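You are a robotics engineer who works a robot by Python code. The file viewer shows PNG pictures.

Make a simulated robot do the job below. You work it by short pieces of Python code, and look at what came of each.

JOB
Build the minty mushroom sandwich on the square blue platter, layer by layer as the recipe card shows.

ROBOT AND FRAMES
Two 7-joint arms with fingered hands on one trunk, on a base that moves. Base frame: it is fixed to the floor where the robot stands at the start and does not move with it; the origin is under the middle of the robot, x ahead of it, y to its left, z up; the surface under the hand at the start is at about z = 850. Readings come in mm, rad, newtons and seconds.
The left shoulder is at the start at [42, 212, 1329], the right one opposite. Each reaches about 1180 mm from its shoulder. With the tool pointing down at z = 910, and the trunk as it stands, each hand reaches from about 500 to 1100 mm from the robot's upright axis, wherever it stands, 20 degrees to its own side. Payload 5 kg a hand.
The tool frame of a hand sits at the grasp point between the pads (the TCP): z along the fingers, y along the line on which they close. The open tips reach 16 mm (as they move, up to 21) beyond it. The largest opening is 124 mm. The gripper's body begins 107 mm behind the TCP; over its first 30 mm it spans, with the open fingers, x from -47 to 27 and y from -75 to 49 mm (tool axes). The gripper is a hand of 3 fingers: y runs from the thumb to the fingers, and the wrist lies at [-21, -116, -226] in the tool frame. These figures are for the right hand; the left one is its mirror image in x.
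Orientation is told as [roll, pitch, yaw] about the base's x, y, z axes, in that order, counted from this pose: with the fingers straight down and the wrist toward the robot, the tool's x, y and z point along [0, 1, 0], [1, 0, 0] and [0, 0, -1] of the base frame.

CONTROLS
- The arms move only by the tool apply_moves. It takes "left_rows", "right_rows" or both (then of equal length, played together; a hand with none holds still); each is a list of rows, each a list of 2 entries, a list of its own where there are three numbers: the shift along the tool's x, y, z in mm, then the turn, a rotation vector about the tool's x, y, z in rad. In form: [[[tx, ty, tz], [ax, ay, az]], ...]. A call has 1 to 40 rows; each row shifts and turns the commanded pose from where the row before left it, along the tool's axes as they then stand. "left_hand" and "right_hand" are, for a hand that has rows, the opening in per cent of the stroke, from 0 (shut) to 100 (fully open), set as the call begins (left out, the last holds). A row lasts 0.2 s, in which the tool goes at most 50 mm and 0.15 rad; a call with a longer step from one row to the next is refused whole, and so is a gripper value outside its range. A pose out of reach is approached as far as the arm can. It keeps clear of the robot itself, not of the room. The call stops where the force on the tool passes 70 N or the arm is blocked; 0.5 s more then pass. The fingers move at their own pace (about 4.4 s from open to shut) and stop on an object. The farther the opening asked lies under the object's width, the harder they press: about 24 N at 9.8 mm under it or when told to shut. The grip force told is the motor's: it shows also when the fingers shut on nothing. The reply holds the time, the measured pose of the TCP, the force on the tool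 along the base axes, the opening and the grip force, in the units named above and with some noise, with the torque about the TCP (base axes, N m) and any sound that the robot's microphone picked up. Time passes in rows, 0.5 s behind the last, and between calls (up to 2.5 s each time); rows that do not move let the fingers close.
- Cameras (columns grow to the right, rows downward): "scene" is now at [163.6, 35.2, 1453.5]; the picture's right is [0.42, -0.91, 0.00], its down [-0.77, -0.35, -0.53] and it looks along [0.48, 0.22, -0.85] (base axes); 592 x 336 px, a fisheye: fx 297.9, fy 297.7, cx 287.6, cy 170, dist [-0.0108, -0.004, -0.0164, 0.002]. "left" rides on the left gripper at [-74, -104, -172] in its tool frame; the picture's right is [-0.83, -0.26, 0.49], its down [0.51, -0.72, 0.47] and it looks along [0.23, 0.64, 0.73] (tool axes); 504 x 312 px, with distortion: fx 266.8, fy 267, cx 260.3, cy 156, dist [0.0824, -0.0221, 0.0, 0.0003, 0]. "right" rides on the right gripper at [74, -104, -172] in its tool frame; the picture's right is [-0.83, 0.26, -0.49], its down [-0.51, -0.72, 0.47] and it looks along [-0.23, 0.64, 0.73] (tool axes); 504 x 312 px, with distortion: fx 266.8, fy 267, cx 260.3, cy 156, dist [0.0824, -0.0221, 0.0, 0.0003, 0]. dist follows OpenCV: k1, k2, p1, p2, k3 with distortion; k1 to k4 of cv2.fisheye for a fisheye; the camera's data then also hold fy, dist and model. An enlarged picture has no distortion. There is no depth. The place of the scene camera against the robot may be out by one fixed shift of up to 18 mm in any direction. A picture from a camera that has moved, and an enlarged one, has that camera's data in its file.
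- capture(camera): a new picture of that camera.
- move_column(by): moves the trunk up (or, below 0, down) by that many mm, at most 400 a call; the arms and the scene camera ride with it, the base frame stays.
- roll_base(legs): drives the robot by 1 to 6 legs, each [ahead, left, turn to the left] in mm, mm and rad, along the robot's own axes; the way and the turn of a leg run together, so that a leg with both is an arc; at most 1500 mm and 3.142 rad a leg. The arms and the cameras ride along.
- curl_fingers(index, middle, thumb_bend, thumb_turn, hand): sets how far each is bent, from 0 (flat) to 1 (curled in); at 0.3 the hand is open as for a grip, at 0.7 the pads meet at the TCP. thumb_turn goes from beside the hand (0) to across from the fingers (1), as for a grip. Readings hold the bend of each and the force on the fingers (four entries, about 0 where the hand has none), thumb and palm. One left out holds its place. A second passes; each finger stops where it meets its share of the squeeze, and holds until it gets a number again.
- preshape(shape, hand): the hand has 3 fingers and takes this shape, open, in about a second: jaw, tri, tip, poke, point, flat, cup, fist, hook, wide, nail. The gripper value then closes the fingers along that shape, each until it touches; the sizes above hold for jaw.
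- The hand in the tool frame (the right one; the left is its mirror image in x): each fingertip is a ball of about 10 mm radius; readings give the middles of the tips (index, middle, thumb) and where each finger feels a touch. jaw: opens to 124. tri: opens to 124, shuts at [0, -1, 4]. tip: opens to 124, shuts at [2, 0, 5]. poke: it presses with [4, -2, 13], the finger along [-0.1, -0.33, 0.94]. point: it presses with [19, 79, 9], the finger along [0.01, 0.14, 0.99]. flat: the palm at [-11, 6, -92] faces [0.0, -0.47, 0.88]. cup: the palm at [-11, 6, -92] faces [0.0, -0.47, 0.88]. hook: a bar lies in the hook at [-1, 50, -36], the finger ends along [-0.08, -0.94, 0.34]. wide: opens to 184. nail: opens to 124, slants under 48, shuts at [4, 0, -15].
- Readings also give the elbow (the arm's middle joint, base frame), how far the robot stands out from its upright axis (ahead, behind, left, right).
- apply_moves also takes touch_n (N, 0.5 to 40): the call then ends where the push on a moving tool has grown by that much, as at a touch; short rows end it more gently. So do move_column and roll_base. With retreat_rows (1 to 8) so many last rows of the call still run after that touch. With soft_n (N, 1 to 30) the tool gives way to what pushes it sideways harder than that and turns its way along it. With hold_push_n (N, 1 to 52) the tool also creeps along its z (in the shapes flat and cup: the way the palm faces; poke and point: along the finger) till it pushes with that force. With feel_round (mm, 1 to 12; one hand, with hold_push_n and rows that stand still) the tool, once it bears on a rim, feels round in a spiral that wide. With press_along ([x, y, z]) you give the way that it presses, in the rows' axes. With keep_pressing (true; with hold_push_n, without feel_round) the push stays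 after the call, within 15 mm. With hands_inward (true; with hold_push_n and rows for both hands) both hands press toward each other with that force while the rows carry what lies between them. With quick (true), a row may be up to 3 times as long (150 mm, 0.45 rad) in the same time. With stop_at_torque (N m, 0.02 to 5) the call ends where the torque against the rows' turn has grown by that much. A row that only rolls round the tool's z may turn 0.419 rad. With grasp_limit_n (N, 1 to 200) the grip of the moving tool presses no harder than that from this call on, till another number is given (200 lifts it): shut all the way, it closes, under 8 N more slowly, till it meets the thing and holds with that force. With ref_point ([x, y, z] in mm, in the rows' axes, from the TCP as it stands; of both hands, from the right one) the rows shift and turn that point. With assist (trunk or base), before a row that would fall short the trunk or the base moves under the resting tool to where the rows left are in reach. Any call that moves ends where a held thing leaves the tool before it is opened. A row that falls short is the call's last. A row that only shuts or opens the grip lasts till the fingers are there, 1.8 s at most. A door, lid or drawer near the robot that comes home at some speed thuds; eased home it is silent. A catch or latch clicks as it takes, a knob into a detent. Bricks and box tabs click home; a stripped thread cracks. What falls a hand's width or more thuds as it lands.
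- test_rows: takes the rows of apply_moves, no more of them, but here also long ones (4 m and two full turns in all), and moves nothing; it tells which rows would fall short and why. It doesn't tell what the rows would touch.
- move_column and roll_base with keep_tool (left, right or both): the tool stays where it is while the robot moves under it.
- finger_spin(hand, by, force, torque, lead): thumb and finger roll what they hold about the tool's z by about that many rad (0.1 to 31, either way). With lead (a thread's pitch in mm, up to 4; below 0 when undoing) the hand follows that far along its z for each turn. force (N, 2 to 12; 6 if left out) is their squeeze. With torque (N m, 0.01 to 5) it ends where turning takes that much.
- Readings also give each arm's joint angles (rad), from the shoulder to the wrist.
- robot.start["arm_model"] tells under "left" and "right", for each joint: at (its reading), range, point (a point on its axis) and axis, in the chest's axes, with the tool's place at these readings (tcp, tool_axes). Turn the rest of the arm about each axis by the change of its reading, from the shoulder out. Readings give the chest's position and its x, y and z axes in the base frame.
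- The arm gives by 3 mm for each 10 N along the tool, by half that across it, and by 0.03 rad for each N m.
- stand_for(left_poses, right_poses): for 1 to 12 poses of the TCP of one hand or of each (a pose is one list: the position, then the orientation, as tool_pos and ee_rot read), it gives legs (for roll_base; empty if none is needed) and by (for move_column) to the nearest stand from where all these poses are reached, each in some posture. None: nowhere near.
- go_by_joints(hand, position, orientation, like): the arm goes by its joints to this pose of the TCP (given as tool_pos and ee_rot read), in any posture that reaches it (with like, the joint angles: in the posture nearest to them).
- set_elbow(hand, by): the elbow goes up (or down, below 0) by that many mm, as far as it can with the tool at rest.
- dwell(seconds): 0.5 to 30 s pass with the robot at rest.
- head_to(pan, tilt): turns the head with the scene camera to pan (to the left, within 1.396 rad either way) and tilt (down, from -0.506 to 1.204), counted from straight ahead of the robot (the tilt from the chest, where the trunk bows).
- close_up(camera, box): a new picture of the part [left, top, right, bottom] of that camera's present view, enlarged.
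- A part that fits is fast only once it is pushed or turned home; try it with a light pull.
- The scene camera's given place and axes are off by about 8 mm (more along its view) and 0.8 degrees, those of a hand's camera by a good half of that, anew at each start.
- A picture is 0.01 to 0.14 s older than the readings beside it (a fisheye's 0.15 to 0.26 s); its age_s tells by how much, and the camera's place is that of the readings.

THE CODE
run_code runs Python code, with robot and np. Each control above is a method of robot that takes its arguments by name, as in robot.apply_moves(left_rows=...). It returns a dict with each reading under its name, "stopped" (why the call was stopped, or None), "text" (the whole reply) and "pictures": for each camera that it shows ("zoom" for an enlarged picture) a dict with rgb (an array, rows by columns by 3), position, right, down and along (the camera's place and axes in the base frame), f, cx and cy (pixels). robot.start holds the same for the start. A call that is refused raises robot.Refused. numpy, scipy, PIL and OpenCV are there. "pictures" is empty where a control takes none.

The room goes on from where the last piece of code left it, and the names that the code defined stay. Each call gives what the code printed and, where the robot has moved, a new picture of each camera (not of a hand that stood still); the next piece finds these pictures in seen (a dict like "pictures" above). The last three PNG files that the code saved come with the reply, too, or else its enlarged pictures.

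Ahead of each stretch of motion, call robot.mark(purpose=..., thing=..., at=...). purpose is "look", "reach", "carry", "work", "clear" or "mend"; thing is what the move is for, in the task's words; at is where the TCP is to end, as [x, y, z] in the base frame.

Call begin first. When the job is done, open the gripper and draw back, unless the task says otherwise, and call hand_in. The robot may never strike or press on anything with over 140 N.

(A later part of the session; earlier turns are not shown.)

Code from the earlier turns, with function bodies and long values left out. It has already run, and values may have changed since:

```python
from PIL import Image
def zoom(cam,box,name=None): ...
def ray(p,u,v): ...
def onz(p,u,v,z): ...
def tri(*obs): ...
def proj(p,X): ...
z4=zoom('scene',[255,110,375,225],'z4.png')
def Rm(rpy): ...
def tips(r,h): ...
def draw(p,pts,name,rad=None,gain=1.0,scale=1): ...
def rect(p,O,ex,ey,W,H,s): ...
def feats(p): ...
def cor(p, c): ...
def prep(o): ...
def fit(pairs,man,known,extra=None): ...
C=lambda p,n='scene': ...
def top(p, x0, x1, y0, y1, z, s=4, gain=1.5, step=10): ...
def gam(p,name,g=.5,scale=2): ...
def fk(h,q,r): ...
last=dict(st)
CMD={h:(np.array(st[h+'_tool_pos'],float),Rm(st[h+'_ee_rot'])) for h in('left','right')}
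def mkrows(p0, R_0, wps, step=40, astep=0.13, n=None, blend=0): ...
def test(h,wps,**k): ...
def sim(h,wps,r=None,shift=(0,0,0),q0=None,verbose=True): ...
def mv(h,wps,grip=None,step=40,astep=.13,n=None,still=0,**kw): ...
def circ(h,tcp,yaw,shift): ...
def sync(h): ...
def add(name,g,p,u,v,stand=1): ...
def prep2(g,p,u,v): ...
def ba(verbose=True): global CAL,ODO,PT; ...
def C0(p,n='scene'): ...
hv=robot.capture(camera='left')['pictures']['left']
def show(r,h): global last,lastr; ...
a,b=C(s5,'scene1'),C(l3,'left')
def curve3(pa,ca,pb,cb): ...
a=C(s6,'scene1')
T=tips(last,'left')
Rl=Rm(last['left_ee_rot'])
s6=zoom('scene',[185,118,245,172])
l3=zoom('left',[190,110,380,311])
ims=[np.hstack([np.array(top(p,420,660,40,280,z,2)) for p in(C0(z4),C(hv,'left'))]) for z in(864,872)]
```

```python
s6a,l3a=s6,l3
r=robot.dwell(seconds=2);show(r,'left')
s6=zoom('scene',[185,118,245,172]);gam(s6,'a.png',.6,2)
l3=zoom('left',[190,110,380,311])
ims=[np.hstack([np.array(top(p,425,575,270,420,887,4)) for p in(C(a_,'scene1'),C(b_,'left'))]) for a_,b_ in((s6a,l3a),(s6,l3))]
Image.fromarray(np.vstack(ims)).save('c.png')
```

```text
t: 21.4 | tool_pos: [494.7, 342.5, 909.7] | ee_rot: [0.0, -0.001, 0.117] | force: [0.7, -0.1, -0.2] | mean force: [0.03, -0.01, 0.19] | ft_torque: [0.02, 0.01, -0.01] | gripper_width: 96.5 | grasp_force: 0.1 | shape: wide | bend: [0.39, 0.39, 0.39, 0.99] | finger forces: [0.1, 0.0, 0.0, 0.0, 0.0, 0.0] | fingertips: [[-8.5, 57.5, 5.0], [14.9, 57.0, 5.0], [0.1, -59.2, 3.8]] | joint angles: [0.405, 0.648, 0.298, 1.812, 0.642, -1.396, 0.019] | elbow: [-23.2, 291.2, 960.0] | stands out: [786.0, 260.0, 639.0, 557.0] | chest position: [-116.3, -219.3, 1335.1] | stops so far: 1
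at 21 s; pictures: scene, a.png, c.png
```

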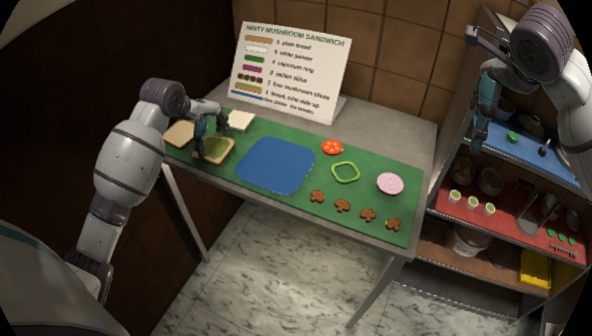

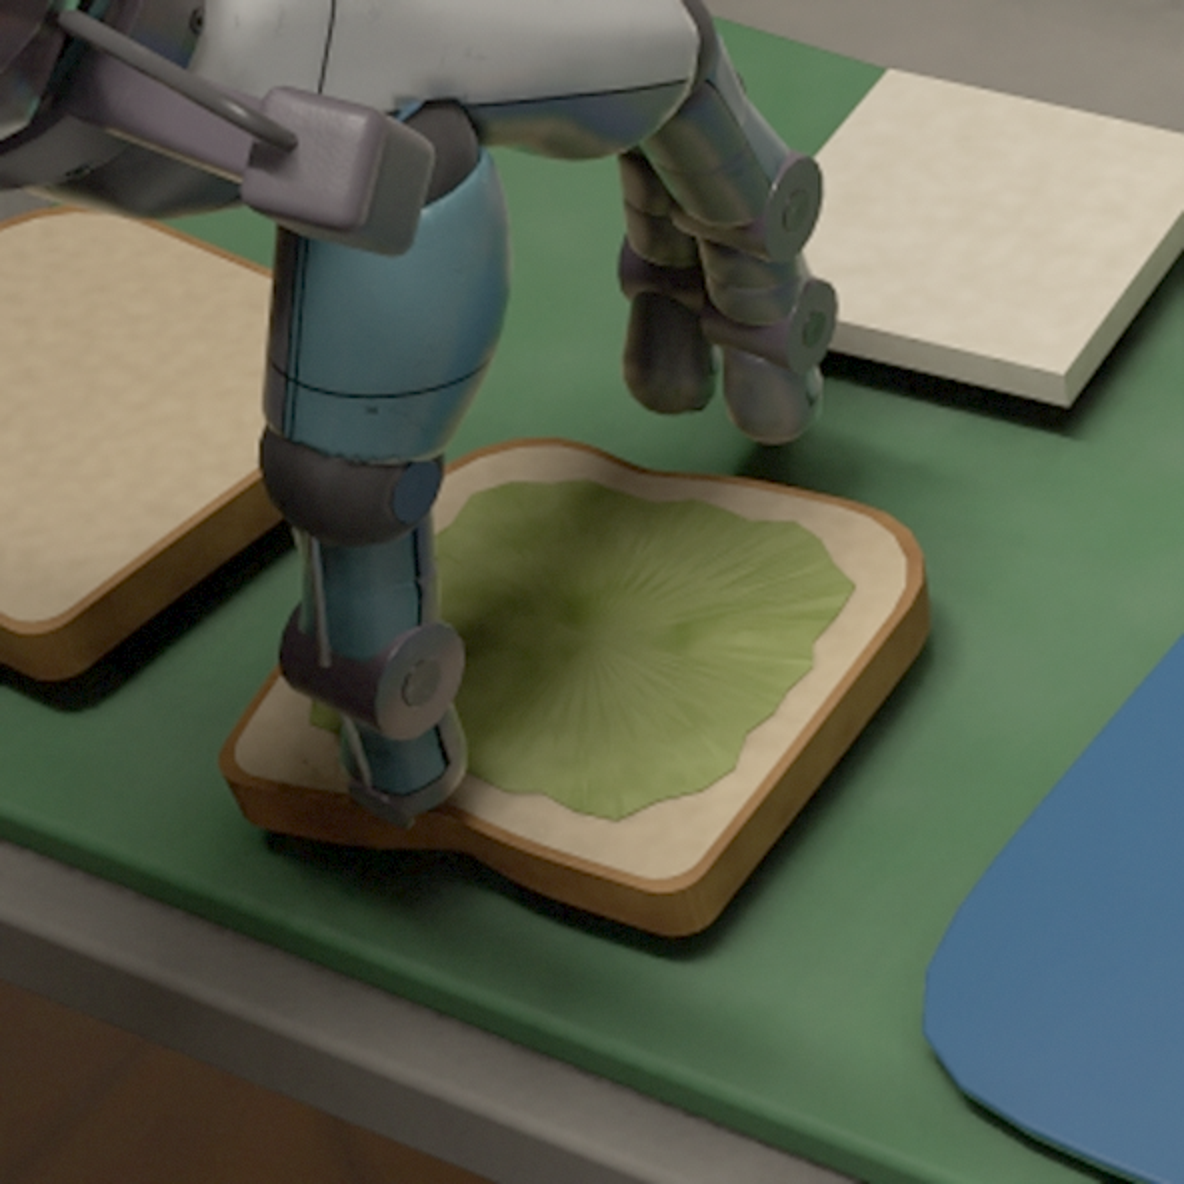

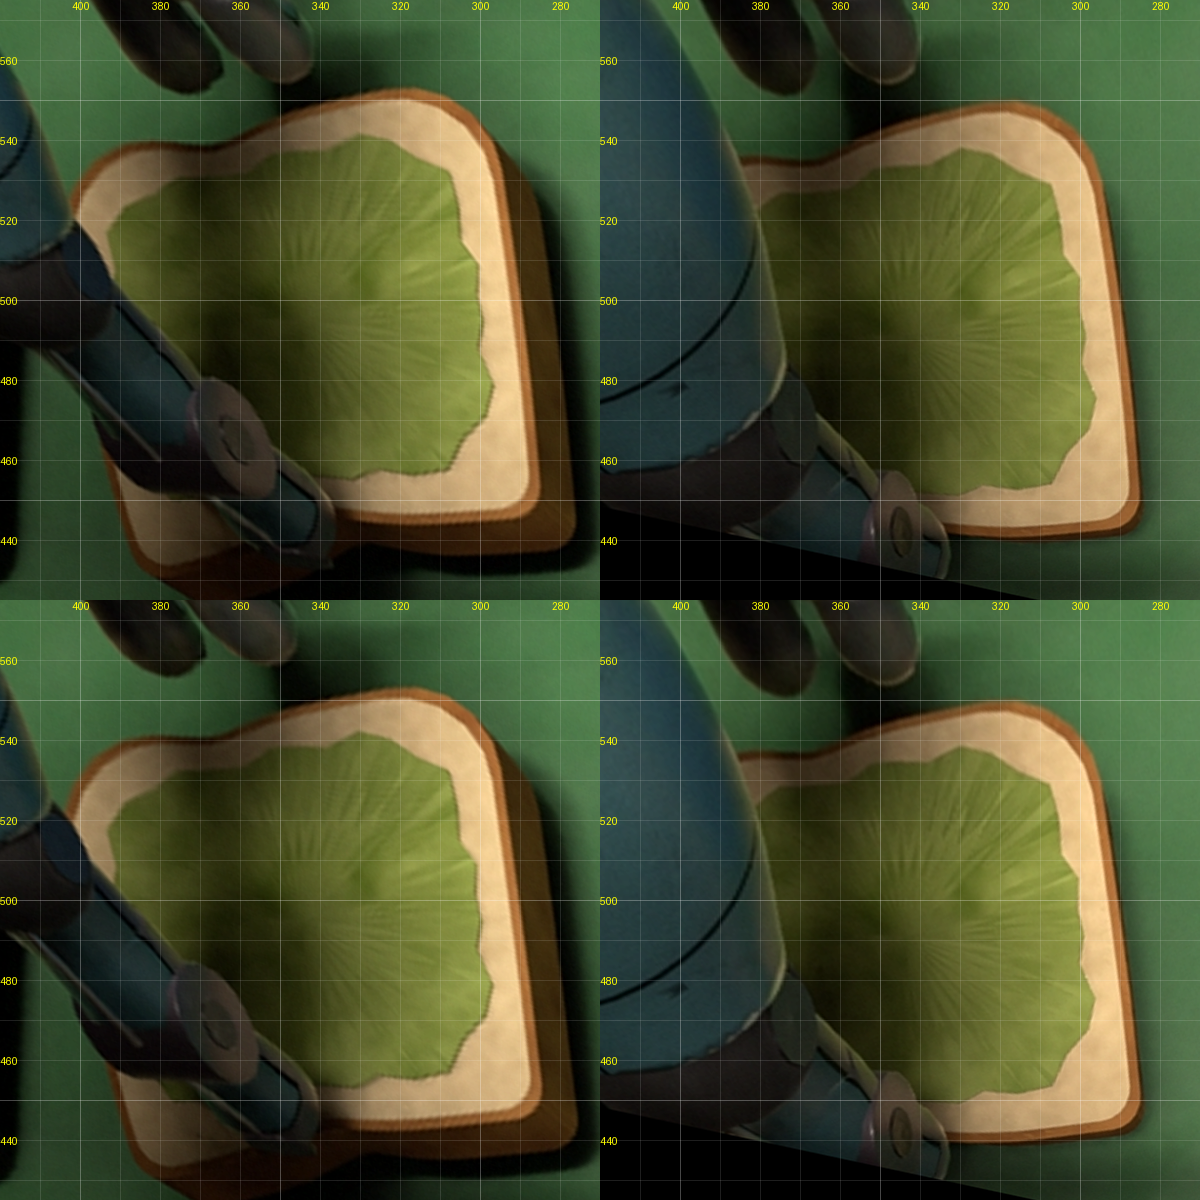

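```python
def mv(h,wps,grip=None,step=40,astep=.13,n=None,still=0,pre=0,**kw):
    rows,end=mkrows(*CMD[h],wps,step=step,astep=astep,n=n) if wps else ([],CMD[h])
    rows=[[[0,0,0],[0,0,0]]]*pre+rows+[[[0,0,0],[0,0,0]]]*still
    a={h+'_rows':rows,**kw}
    if grip is not None:a[h+'_hand']=grip
    r=robot.apply_moves(**a)
    meas=(np.array(r[h+'_tool_pos'],float),Rm(r[h+'_ee_rot']))
    CMD[h]=end if (not r['stopped'] and 'hold_push_n' not in kw and np.linalg.norm(meas[0]-end[0])<6) else meas
    show(r,h);return r
robot.mark(purpose='mend',thing='bread with mint: grip anew',at=[493,342,880])
r=mv('left',[([493,342,880.5],[0,0,.12])],grip=68,pre=1,step=11)
if not r['stopped']:
    r=mv('left',[],grip=43.5,still=1,grasp_limit_n=9)
    s6=zoom('scene',[185,118,245,172]);gam(s6,'c.png',.6,1)
    robot.mark(purpose='carry',thing='bread with mint',at=[540,154,885])
    r=mv('left',[([493,342,912],[0,0,.12])],step=9)
s6=zoom('scene',[185,112,245,166]);gam(s6,'a.png',.6,1)
l3=zoom('left',[190,100,390,311]);gam(l3,'b.png',.6,2)
```

```text
t: 23.2 | tool_pos: [493.5, 343.0, 879.5] | ee_rot: [0.0, 0.001, 0.117] | force: [0.8, -0.5, -0.7] | ft_torque: [-0.01, -0.01, 0.02] | gripper_width: 126.3 | grasp_force: 0.0 | shape: wide | bend: [0.31, 0.3, 0.33, 0.97] | finger forces: [0.0, 0.1, 0.0, 0.0, 0.0, 0.1] | fingertips: [[-8.4, 71.3, 3.7], [15.8, 71.8, 4.5], [-0.2, -73.4, 2.2]] | joint angles: [0.379, 0.628, 0.291, 1.784, 0.628, -1.342, 0.003] | elbow: [-33.2, 278.8, 951.8] | stands out: [786.0, 260.0, 637.0, 557.0] | chest position: [-116.3, -219.3, 1335.1] | stops so far: 1
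t: 24.9 | tool_pos: [493.3, 342.9, 879.5] | ee_rot: [0.0, 0.001, 0.117] | force: [-0.1, -0.1, 0.6] | mean force: [-0.18, 0.09, 0.06] | ft_torque: [0.02, -0.01, -0.01] | gripper_width: 71.6 | grasp_force: 1.3 | shape: wide | bend: [0.47, 0.46, 0.47, 1.0] | finger forces: [0.2, 0.0, 0.0, 0.0, 1.0, 0.0] | fingertips: [[-8.3, 44.7, 5.4], [14.4, 47.6, 5.1], [0.4, -43.9, 3.4]] | touch: [-, -, [-0.5, -33.6, 4.4]] | joint angles: [0.379, 0.628, 0.291, 1.784, 0.627, -1.342, 0.003] | elbow: [-35.4, 281.6, 950.5] | stands out: [786.0, 260.0, 637.0, 557.0] | chest position: [-116.3, -219.3, 1335.1] | stops so far: 1
t: 26.2 | tool_pos: [493.5, 341.8, 911.4] | ee_rot: [0.0, -0.002, 0.114] | force: [0.7, 0.0, -0.7] | ft_torque: [0.0, 0.0, 0.01] | gripper_width: 70.5 | grasp_force: 0.6 | shape: wide | bend: [0.47, 0.47, 0.47, 1.0] | finger forces: [0.1, 0.1, 0.1, 0.0, 0.1, 0.0] | fingertips: [[-8.3, 44.7, 5.4], [14.8, 45.5, 4.3], [0.1, -46.6, 4.0]] | joint angles: [0.4, 0.653, 0.298, 1.817, 0.646, -1.396, 0.024] | elbow: [-27.0, 292.4, 960.2] | stands out: [786.0, 260.0, 639.0, 557.0] | chest position: [-116.3, -219.3, 1335.1] | stops so far: 1
at 26 s; pictures: scene, left, c.png, a.png, b.png
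```

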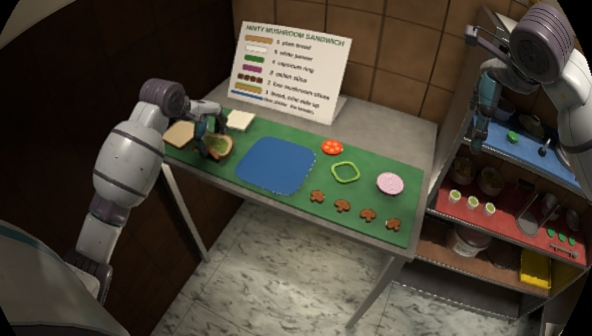

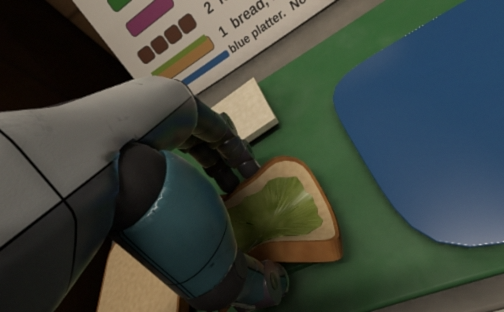

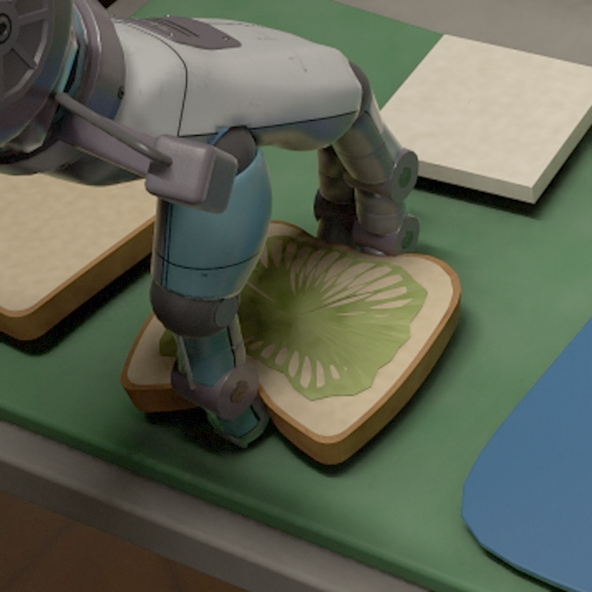

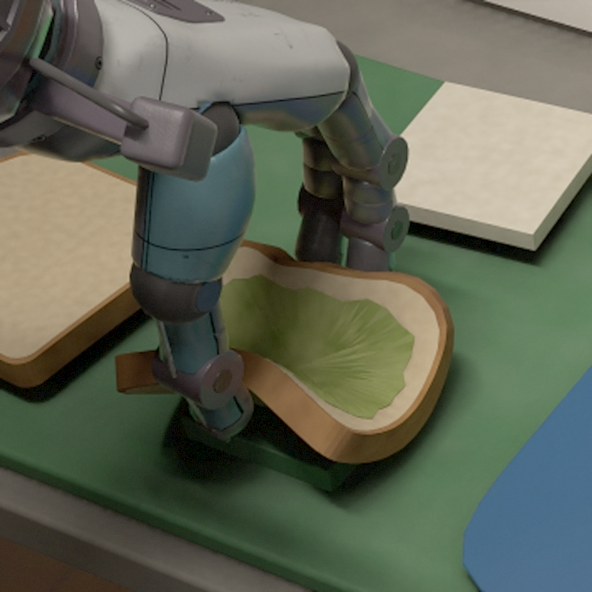

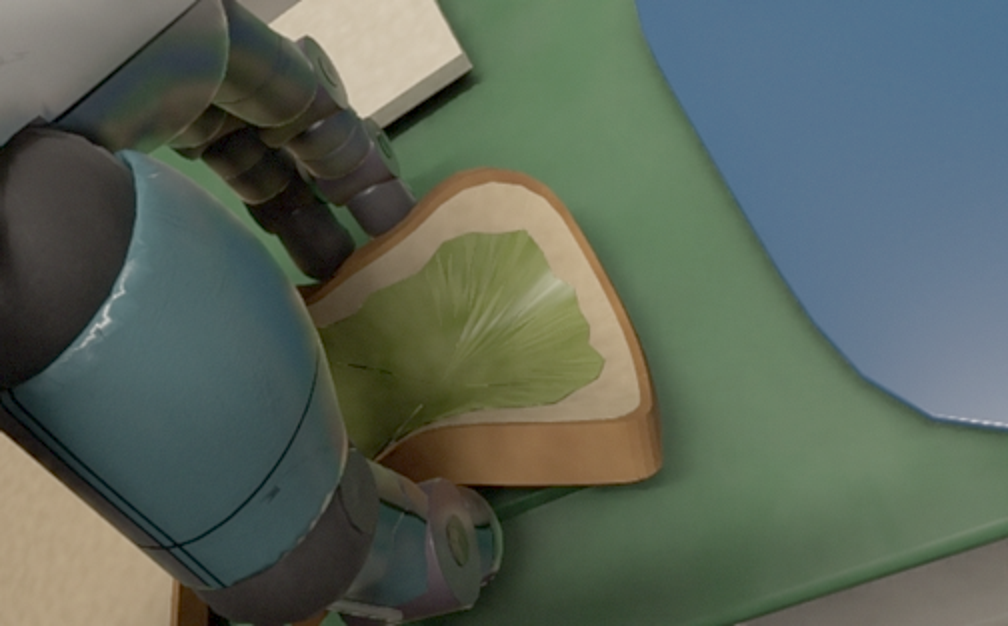

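```python
X,e=tri((C(s6,'scene1'),310,362),(C(l3,'left'),445/2,372/2));print(X,e)
print('riser corner',onz(C(s6,'scene1'),328,474,874),onz(C(s6,'scene1'),332,490,861),onz(C(s6,'scene1'),183,424,874))
r=mv('left',[([495,334,930],[0,0,.12],14),([503,303,936],[0,0,.11],22),([532,185,930],[0,0,.05],28),([540,156,915],[0,0,.04],20),([540,154,893],[0,0,.04],11)])
s6=zoom('scene',[235,120,315,195]);gam(s6,'a.png',.6,1)
l3=zoom('left',[190,100,390,311]);gam(l3,'b.png',.6,2)
```

```text
[492.8 337.2 892.9] [2.205087754985663, 2.2050877549854575]
riser corner [462.5 306.1 874. ] [465.4 309.4 861. ] [457.1 373.4 874. ]
t: 27.3 | tool_pos: [502.6, 311.0, 932.2] | ee_rot: [0.004, -0.003, 0.118] | force: [-0.1, -0.3, 0.0] | ft_torque: [-0.01, 0.02, 0.02] | gripper_width: 79.4 | grasp_force: 0.2 | shape: wide | bend: [0.44, 0.44, 0.45, 0.99] | finger forces: [0.0, 0.0, 0.1, 0.0, 0.1, 0.0] | fingertips: [[-8.0, 48.8, 4.5], [15.1, 50.0, 5.0], [0.1, -49.3, 4.1]] | joint angles: [0.443, 0.639, 0.26, 1.868, 0.611, -1.459, 0.077] | elbow: [-11.8, 284.4, 958.9] | stands out: [786.0, 260.0, 612.0, 557.0] | chest position: [-116.2, -219.6, 1335.2] | stops so far: 1 | stopped in row 3 (left hand): the held thing left the tool; the commanded pose is now the measured one
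at 27 s; pictures: scene, left, a.png, b.png
```

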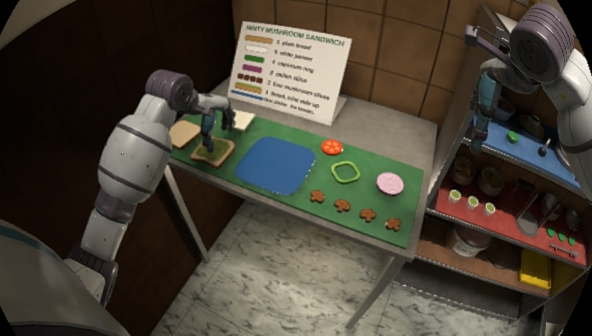

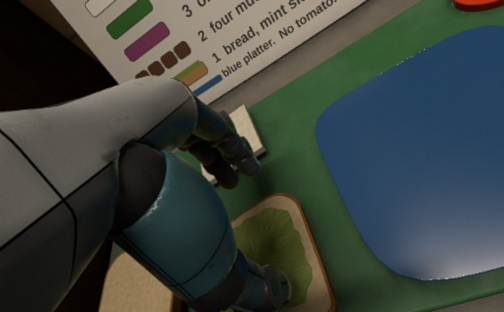

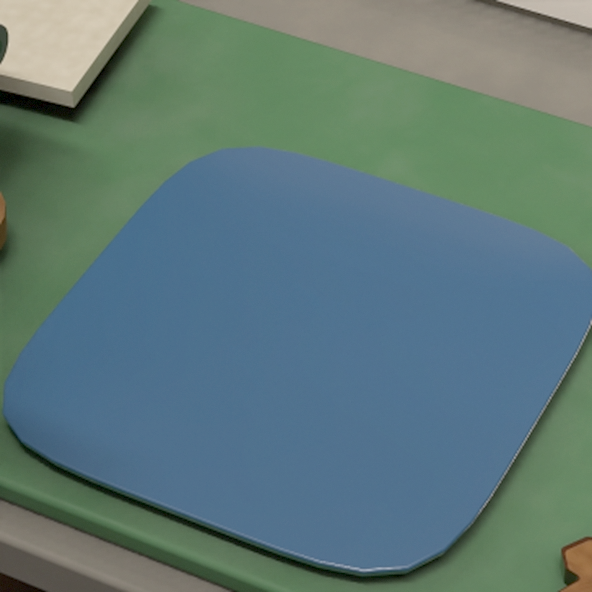

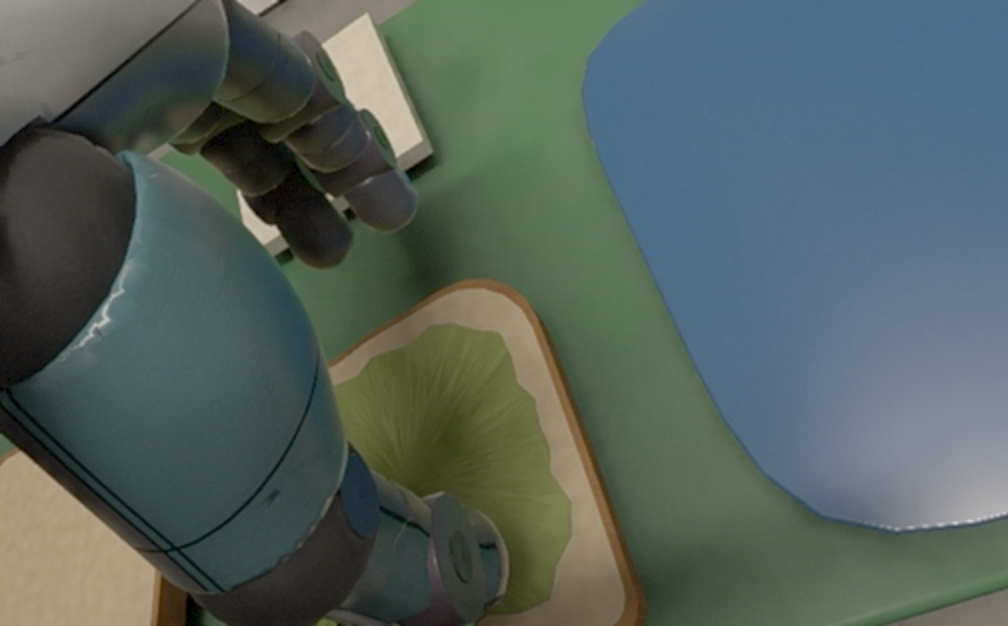

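```python
s6=zoom('scene',[183,122,243,176]);gam(s6,'a.png',.6,1)
hv=robot.capture(camera='left')['pictures']['left']
Image.fromarray(np.hstack([np.array(top(p,410,570,265,425,887,4)) for p in(C(s6,'scene1'),C(hv,'left'))])).save('c.png')
```

```text
at 27 s; pictures: a.png, c.png
```

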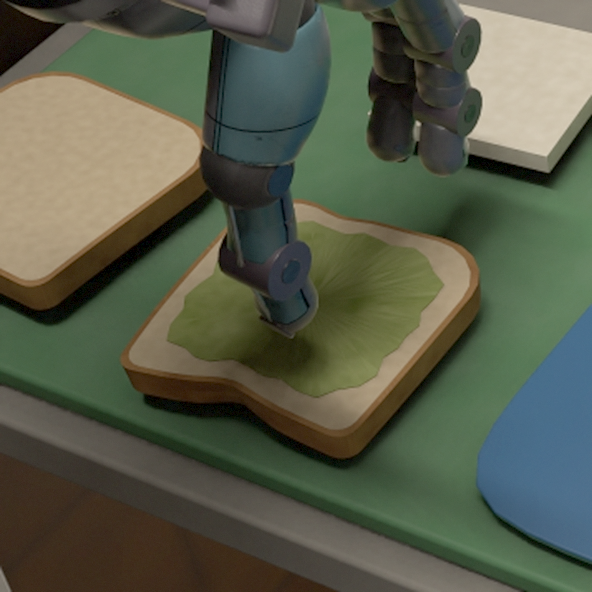

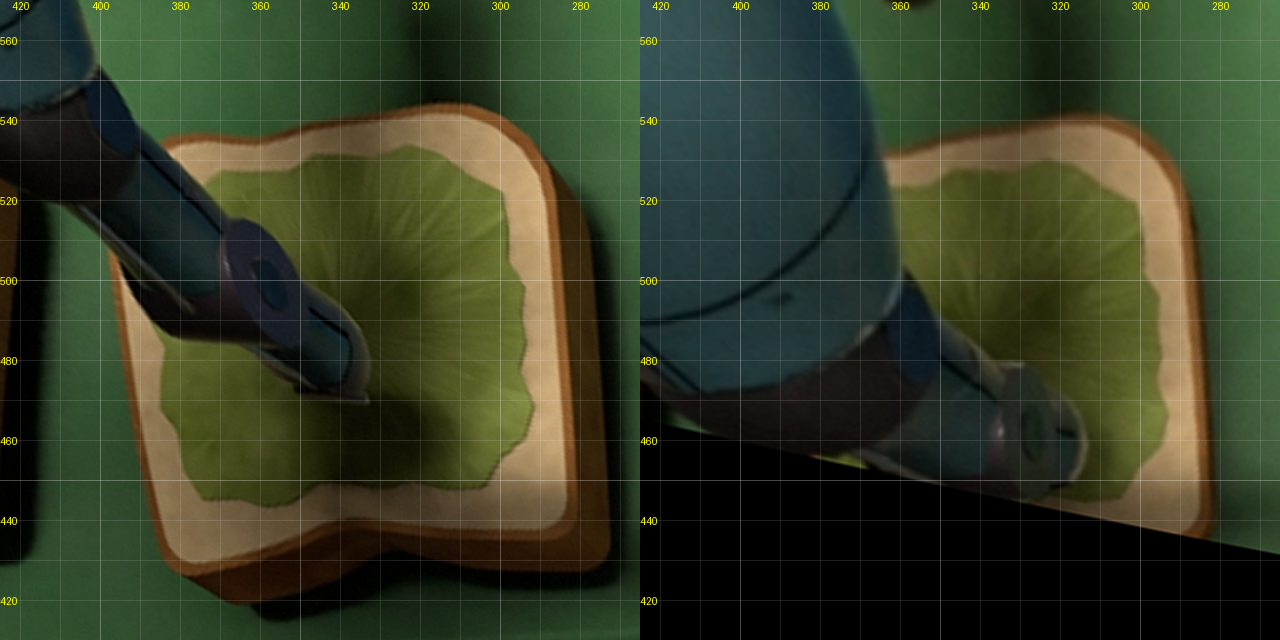

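```python
robot.mark(purpose='mend',thing='bread with mint: grip anew after it slipped',at=[484,337,879])
r=mv('left',[([486,335,915],[0,0,.11],12),([484,337,903],[0,0,.11],10),([484,337,879.5],[0,0,.11],12)],grip=71)
if not r['stopped']:
    r=mv('left',[([488,337.5,879.5],[0,0,.11])],grip=50,n=4)
    r=mv('left',[([489,337.5,892],[0,0,.11])],grip=44,n=2)
s6=zoom('scene',[183,116,243,170]);gam(s6,'a.png',.6,1)
l3=zoom('left',[190,100,390,311]);gam(l3,'b.png',.6,2)
```

```text
t: 29.0 | tool_pos: [482.0, 336.7, 881.6] | ee_rot: [0.002, -0.003, 0.106] | force: [0.0, -0.5, 0.4] | ft_torque: [-0.03, -0.02, 0.04] | gripper_width: 129.8 | grasp_force: 0.1 | shape: wide | bend: [0.29, 0.28, 0.35, 0.97] | finger forces: [0.0, 0.0, 0.1, 0.1, 0.0, 0.0] | fingertips: [[-9.5, 74.9, 2.0], [16.1, 75.3, 2.9], [0.8, -75.1, 0.8]] | joint angles: [0.354, 0.627, 0.305, 1.815, 0.634, -1.351, 0.003] | elbow: [-42.4, 281.4, 951.5] | stands out: [786.0, 260.0, 634.0, 557.0] | chest position: [-116.3, -219.3, 1335.2] | stops so far: 1
t: 30.3 | tool_pos: [486.3, 337.6, 880.4] | ee_rot: [0.001, -0.001, 0.11] | force: [0.8, -0.3, -0.3] | ft_torque: [0.01, 0.0, 0.03] | gripper_width: 94.8 | grasp_force: 8.9 | shape: wide | bend: [0.41, 0.4, 0.4, 0.99] | finger forces: [0.0, 0.1, 0.1, 0.0, 0.1, 0.0] | fingertips: [[-7.8, 53.1, 5.6], [15.4, 55.6, 5.1], [-0.6, -50.4, 4.9]] | joint angles: [0.361, 0.627, 0.3, 1.806, 0.634, -1.347, 0.002] | elbow: [-39.1, 281.8, 952.3] | stands out: [786.0, 260.0, 634.0, 557.0] | chest position: [-116.3, -219.3, 1335.2] | stops so far: 1
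t: 31.5 | tool_pos: [488.4, 337.7, 894.5] | ee_rot: [0.001, -0.003, 0.11] | force: [0.3, 0.4, 0.2] | ft_torque: [0.03, 0.01, -0.02] | gripper_width: 71.3 | grasp_force: 1.7 | shape: wide | bend: [0.47, 0.46, 0.47, 1.0] | finger forces: [0.1, 0.1, 0.0, 0.0, 0.1, 0.0] | fingertips: [[-9.0, 45.5, 4.9], [15.3, 45.5, 4.8], [0.4, -42.7, 4.4]] | joint angles: [0.374, 0.637, 0.3, 1.819, 0.639, -1.37, 0.012] | elbow: [-38.0, 287.7, 953.4] | stands out: [786.0, 260.0, 634.0, 557.0] | chest position: [-116.4, -219.3, 1335.2] | stops so far: 1
at 31 s; pictures: scene, left, a.png, b.png
```

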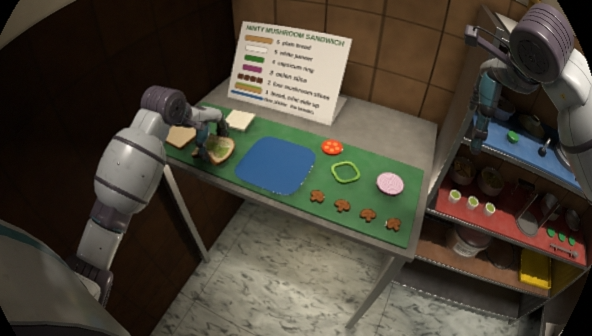

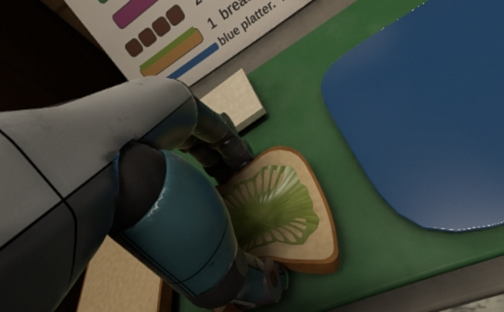

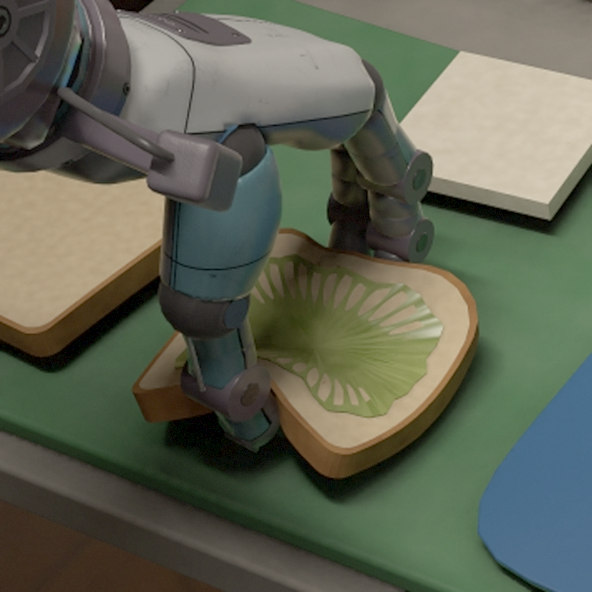

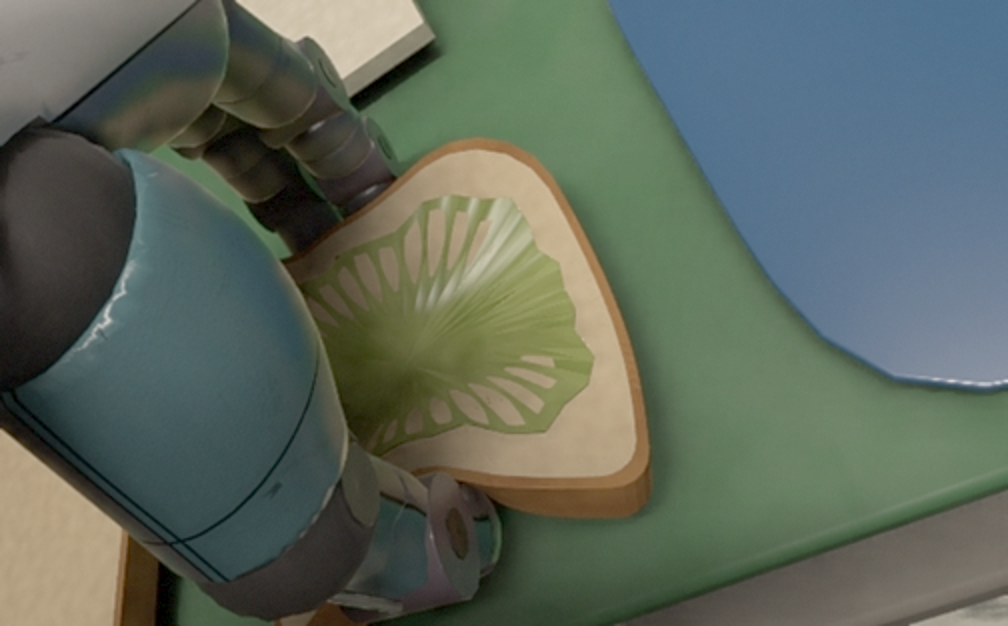

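```python
r=mv('left',[([489,337.5,897],[0,0,.11])],grip=29,n=4)
s6=zoom('scene',[183,116,243,170]);gam(s6,'c.png',.6,1)
robot.mark(purpose='carry',thing='bread with mint',at=[540,154,888])
r=mv('left',[([489,337.5,925],[0,0,.11])],step=10)
s6=zoom('scene',[183,112,243,166]);gam(s6,'a.png',.6,1)
l3=zoom('left',[190,100,390,311]);gam(l3,'b.png',.6,2)
```

```text
t: 32.8 | tool_pos: [488.0, 337.9, 898.4] | ee_rot: [0.002, -0.002, 0.106] | force: [-0.2, 0.1, 0.7] | ft_torque: [-0.02, -0.05, -0.01] | gripper_width: 46.2 | grasp_force: 2.1 | shape: wide | bend: [0.56, 0.55, 0.56, 1.0] | finger forces: [0.1, 0.0, 0.0, 0.1, 0.0, 0.0] | fingertips: [[-8.1, 31.1, 4.3], [14.2, 34.4, 3.7], [0.1, -30.2, 2.6]] | joint angles: [0.377, 0.641, 0.3, 1.824, 0.642, -1.379, 0.016] | elbow: [-35.2, 288.7, 954.4] | stands out: [786.0, 260.0, 635.0, 557.0] | chest position: [-116.5, -219.4, 1335.2] | stops so far: 1
t: 34.1 | tool_pos: [488.2, 336.8, 926.6] | ee_rot: [0.001, -0.001, 0.107] | force: [0.6, 0.6, 0.2] | ft_torque: [-0.01, 0.01, 0.0] | gripper_width: 52.2 | grasp_force: 0.0 | shape: wide | bend: [0.53, 0.53, 0.55, 1.0] | finger forces: [0.0, 0.1, 0.0, 0.0, 0.1, 0.0] | fingertips: [[-8.6, 36.8, 5.1], [14.4, 36.8, 4.5], [0.0, -37.0, 4.7]] | joint angles: [0.4, 0.663, 0.305, 1.848, 0.66, -1.426, 0.035] | elbow: [-27.3, 295.7, 964.4] | stands out: [786.0, 260.0, 637.0, 557.0] | chest position: [-116.3, -219.2, 1335.2] | stops so far: 1 | stopped in row 3 (left hand): the held thing left the tool; the commanded pose is now the measured one
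at 34 s; pictures: scene, left, c.png, a.png, b.png
```

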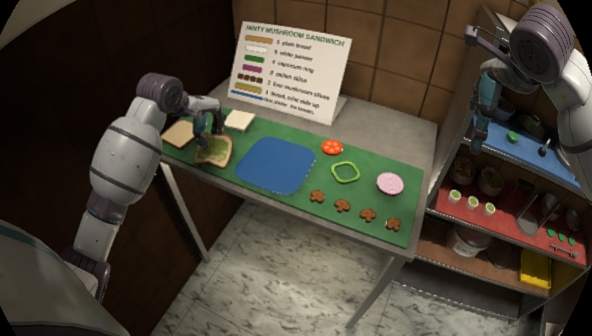

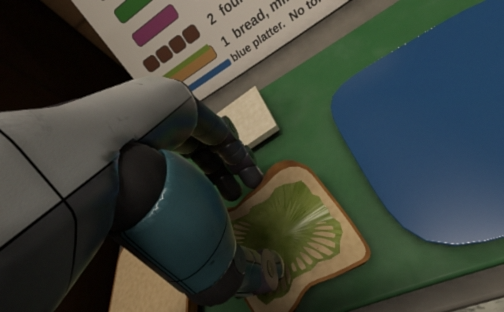

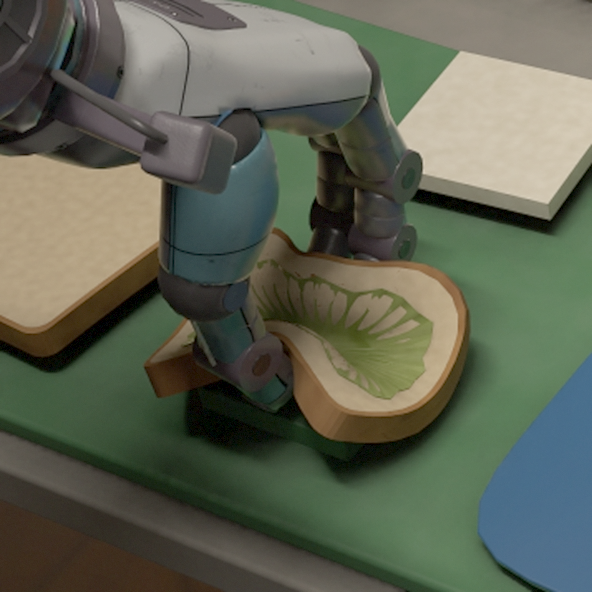

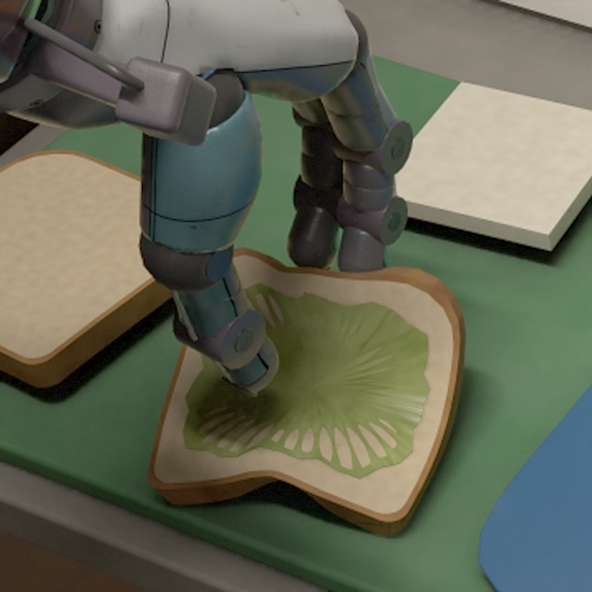

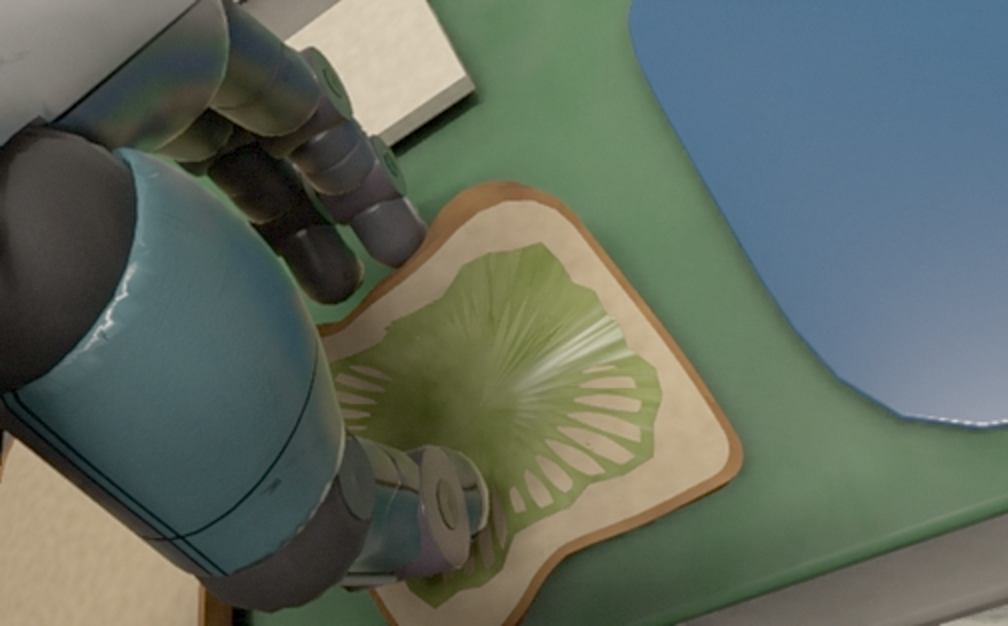

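```python
s6=zoom('scene',[183,120,243,174]);gam(s6,'a.png',.6,2)
hv=robot.capture(camera='left')['pictures']['left']
Image.fromarray(np.vstack([np.hstack([np.array(top(p,390,550,255,415,z,4)) for p in(C(s6,'scene1'),C(hv,'left'))]) for z in(877,890)])).save('c.png')
print(tips(last,'left'))
```

```text
[[525.7 332.2 921.5]
 [523.3 355.1 922.2]
 [451.4 332.9 921.9]]
at 34 s; pictures: a.png, c.png
```

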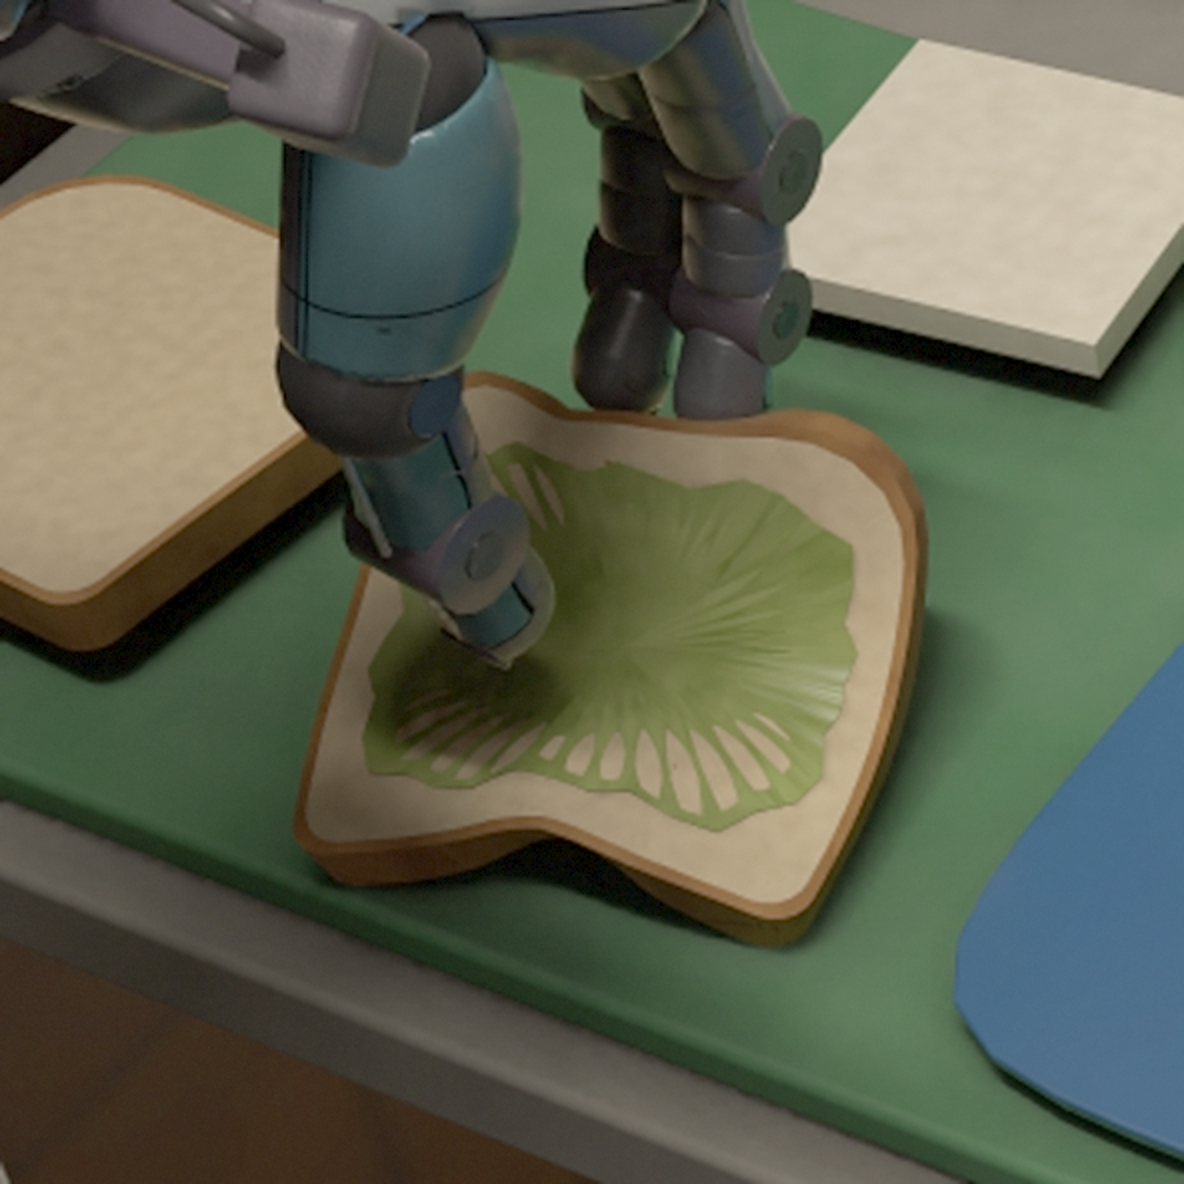

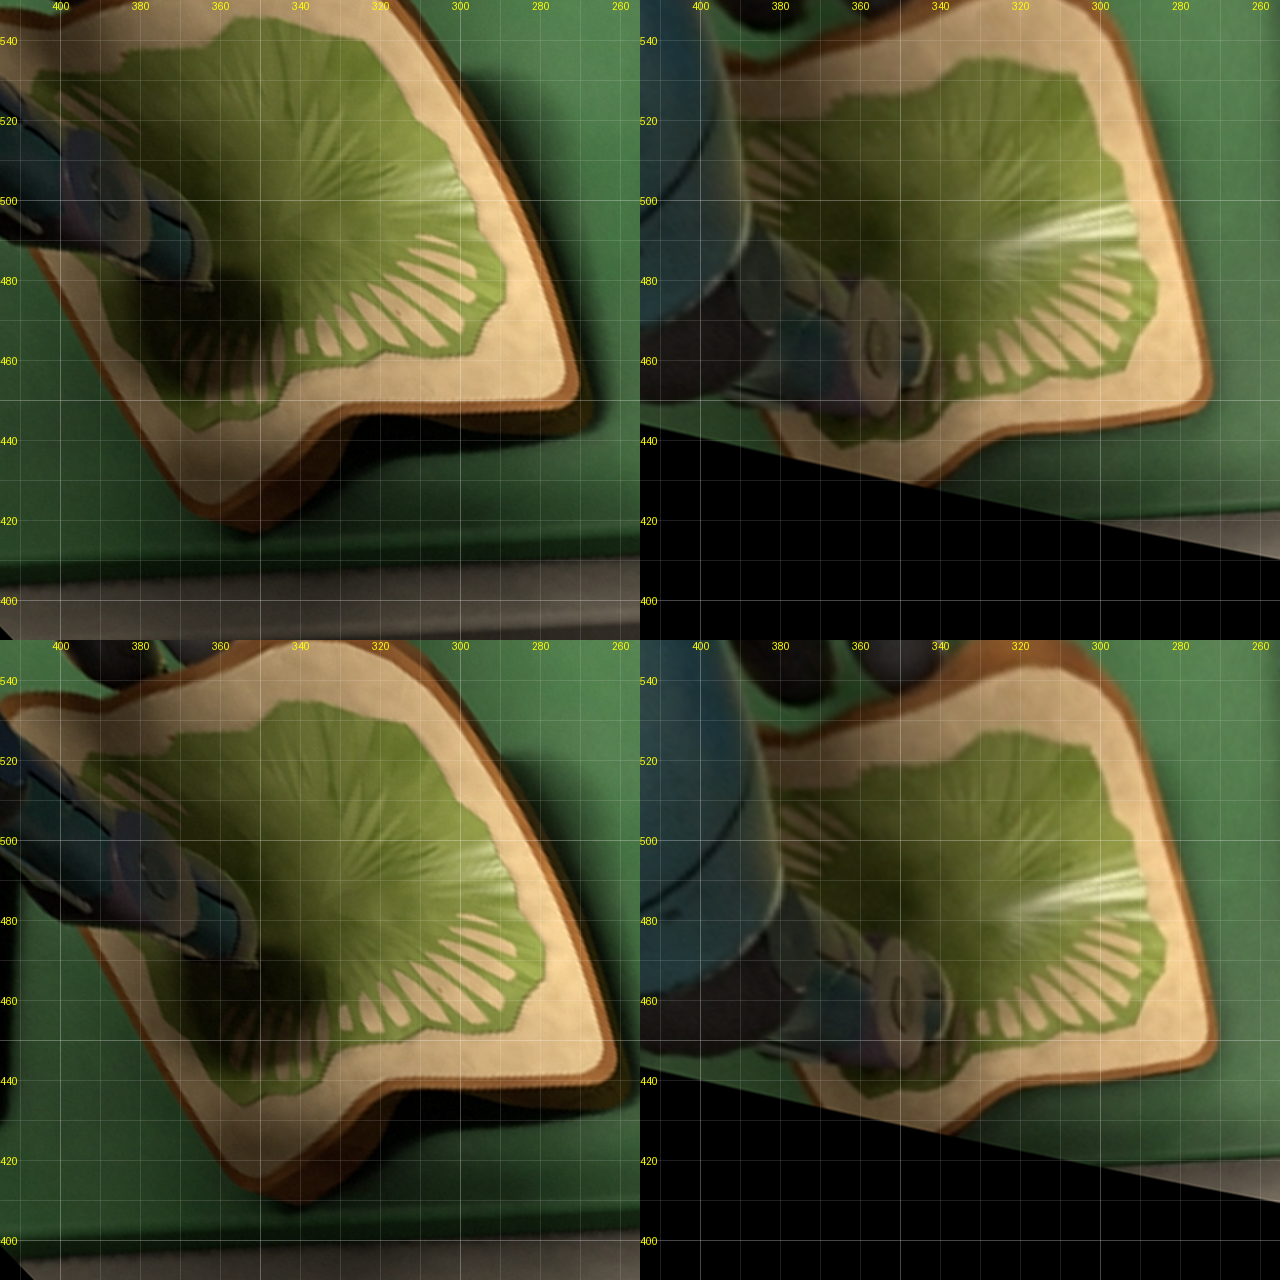

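```python
r=robot.dwell(seconds=3);show(r,'left')
s6=zoom('scene',[183,120,243,174]);gam(s6,'a.png',.6,2)
l3=zoom('left',[190,100,390,311]);gam(l3,'b.png',.6,2)
```

```text
t: 37.1 | tool_pos: [488.2, 336.7, 926.6] | ee_rot: [0.001, -0.001, 0.107] | force: [0.0, 0.2, 0.2] | mean force: [0.02, 0.03, 0.05] | ft_torque: [0.0, 0.0, 0.03] | gripper_width: 53.0 | grasp_force: 0.2 | shape: wide | bend: [0.53, 0.53, 0.55, 1.0] | finger forces: [0.0, 0.1, 0.0, 0.0, 0.1, 0.2] | fingertips: [[-8.6, 36.8, 5.1], [14.7, 36.8, 3.6], [0.0, -37.0, 4.7]] | joint angles: [0.4, 0.663, 0.305, 1.848, 0.66, -1.426, 0.035] | elbow: [-27.3, 295.7, 964.4] | stands out: [786.0, 260.0, 637.0, 557.0] | chest position: [-116.3, -219.3, 1335.2] | stops so far: 1
at 37 s; pictures: scene, a.png, b.png
```

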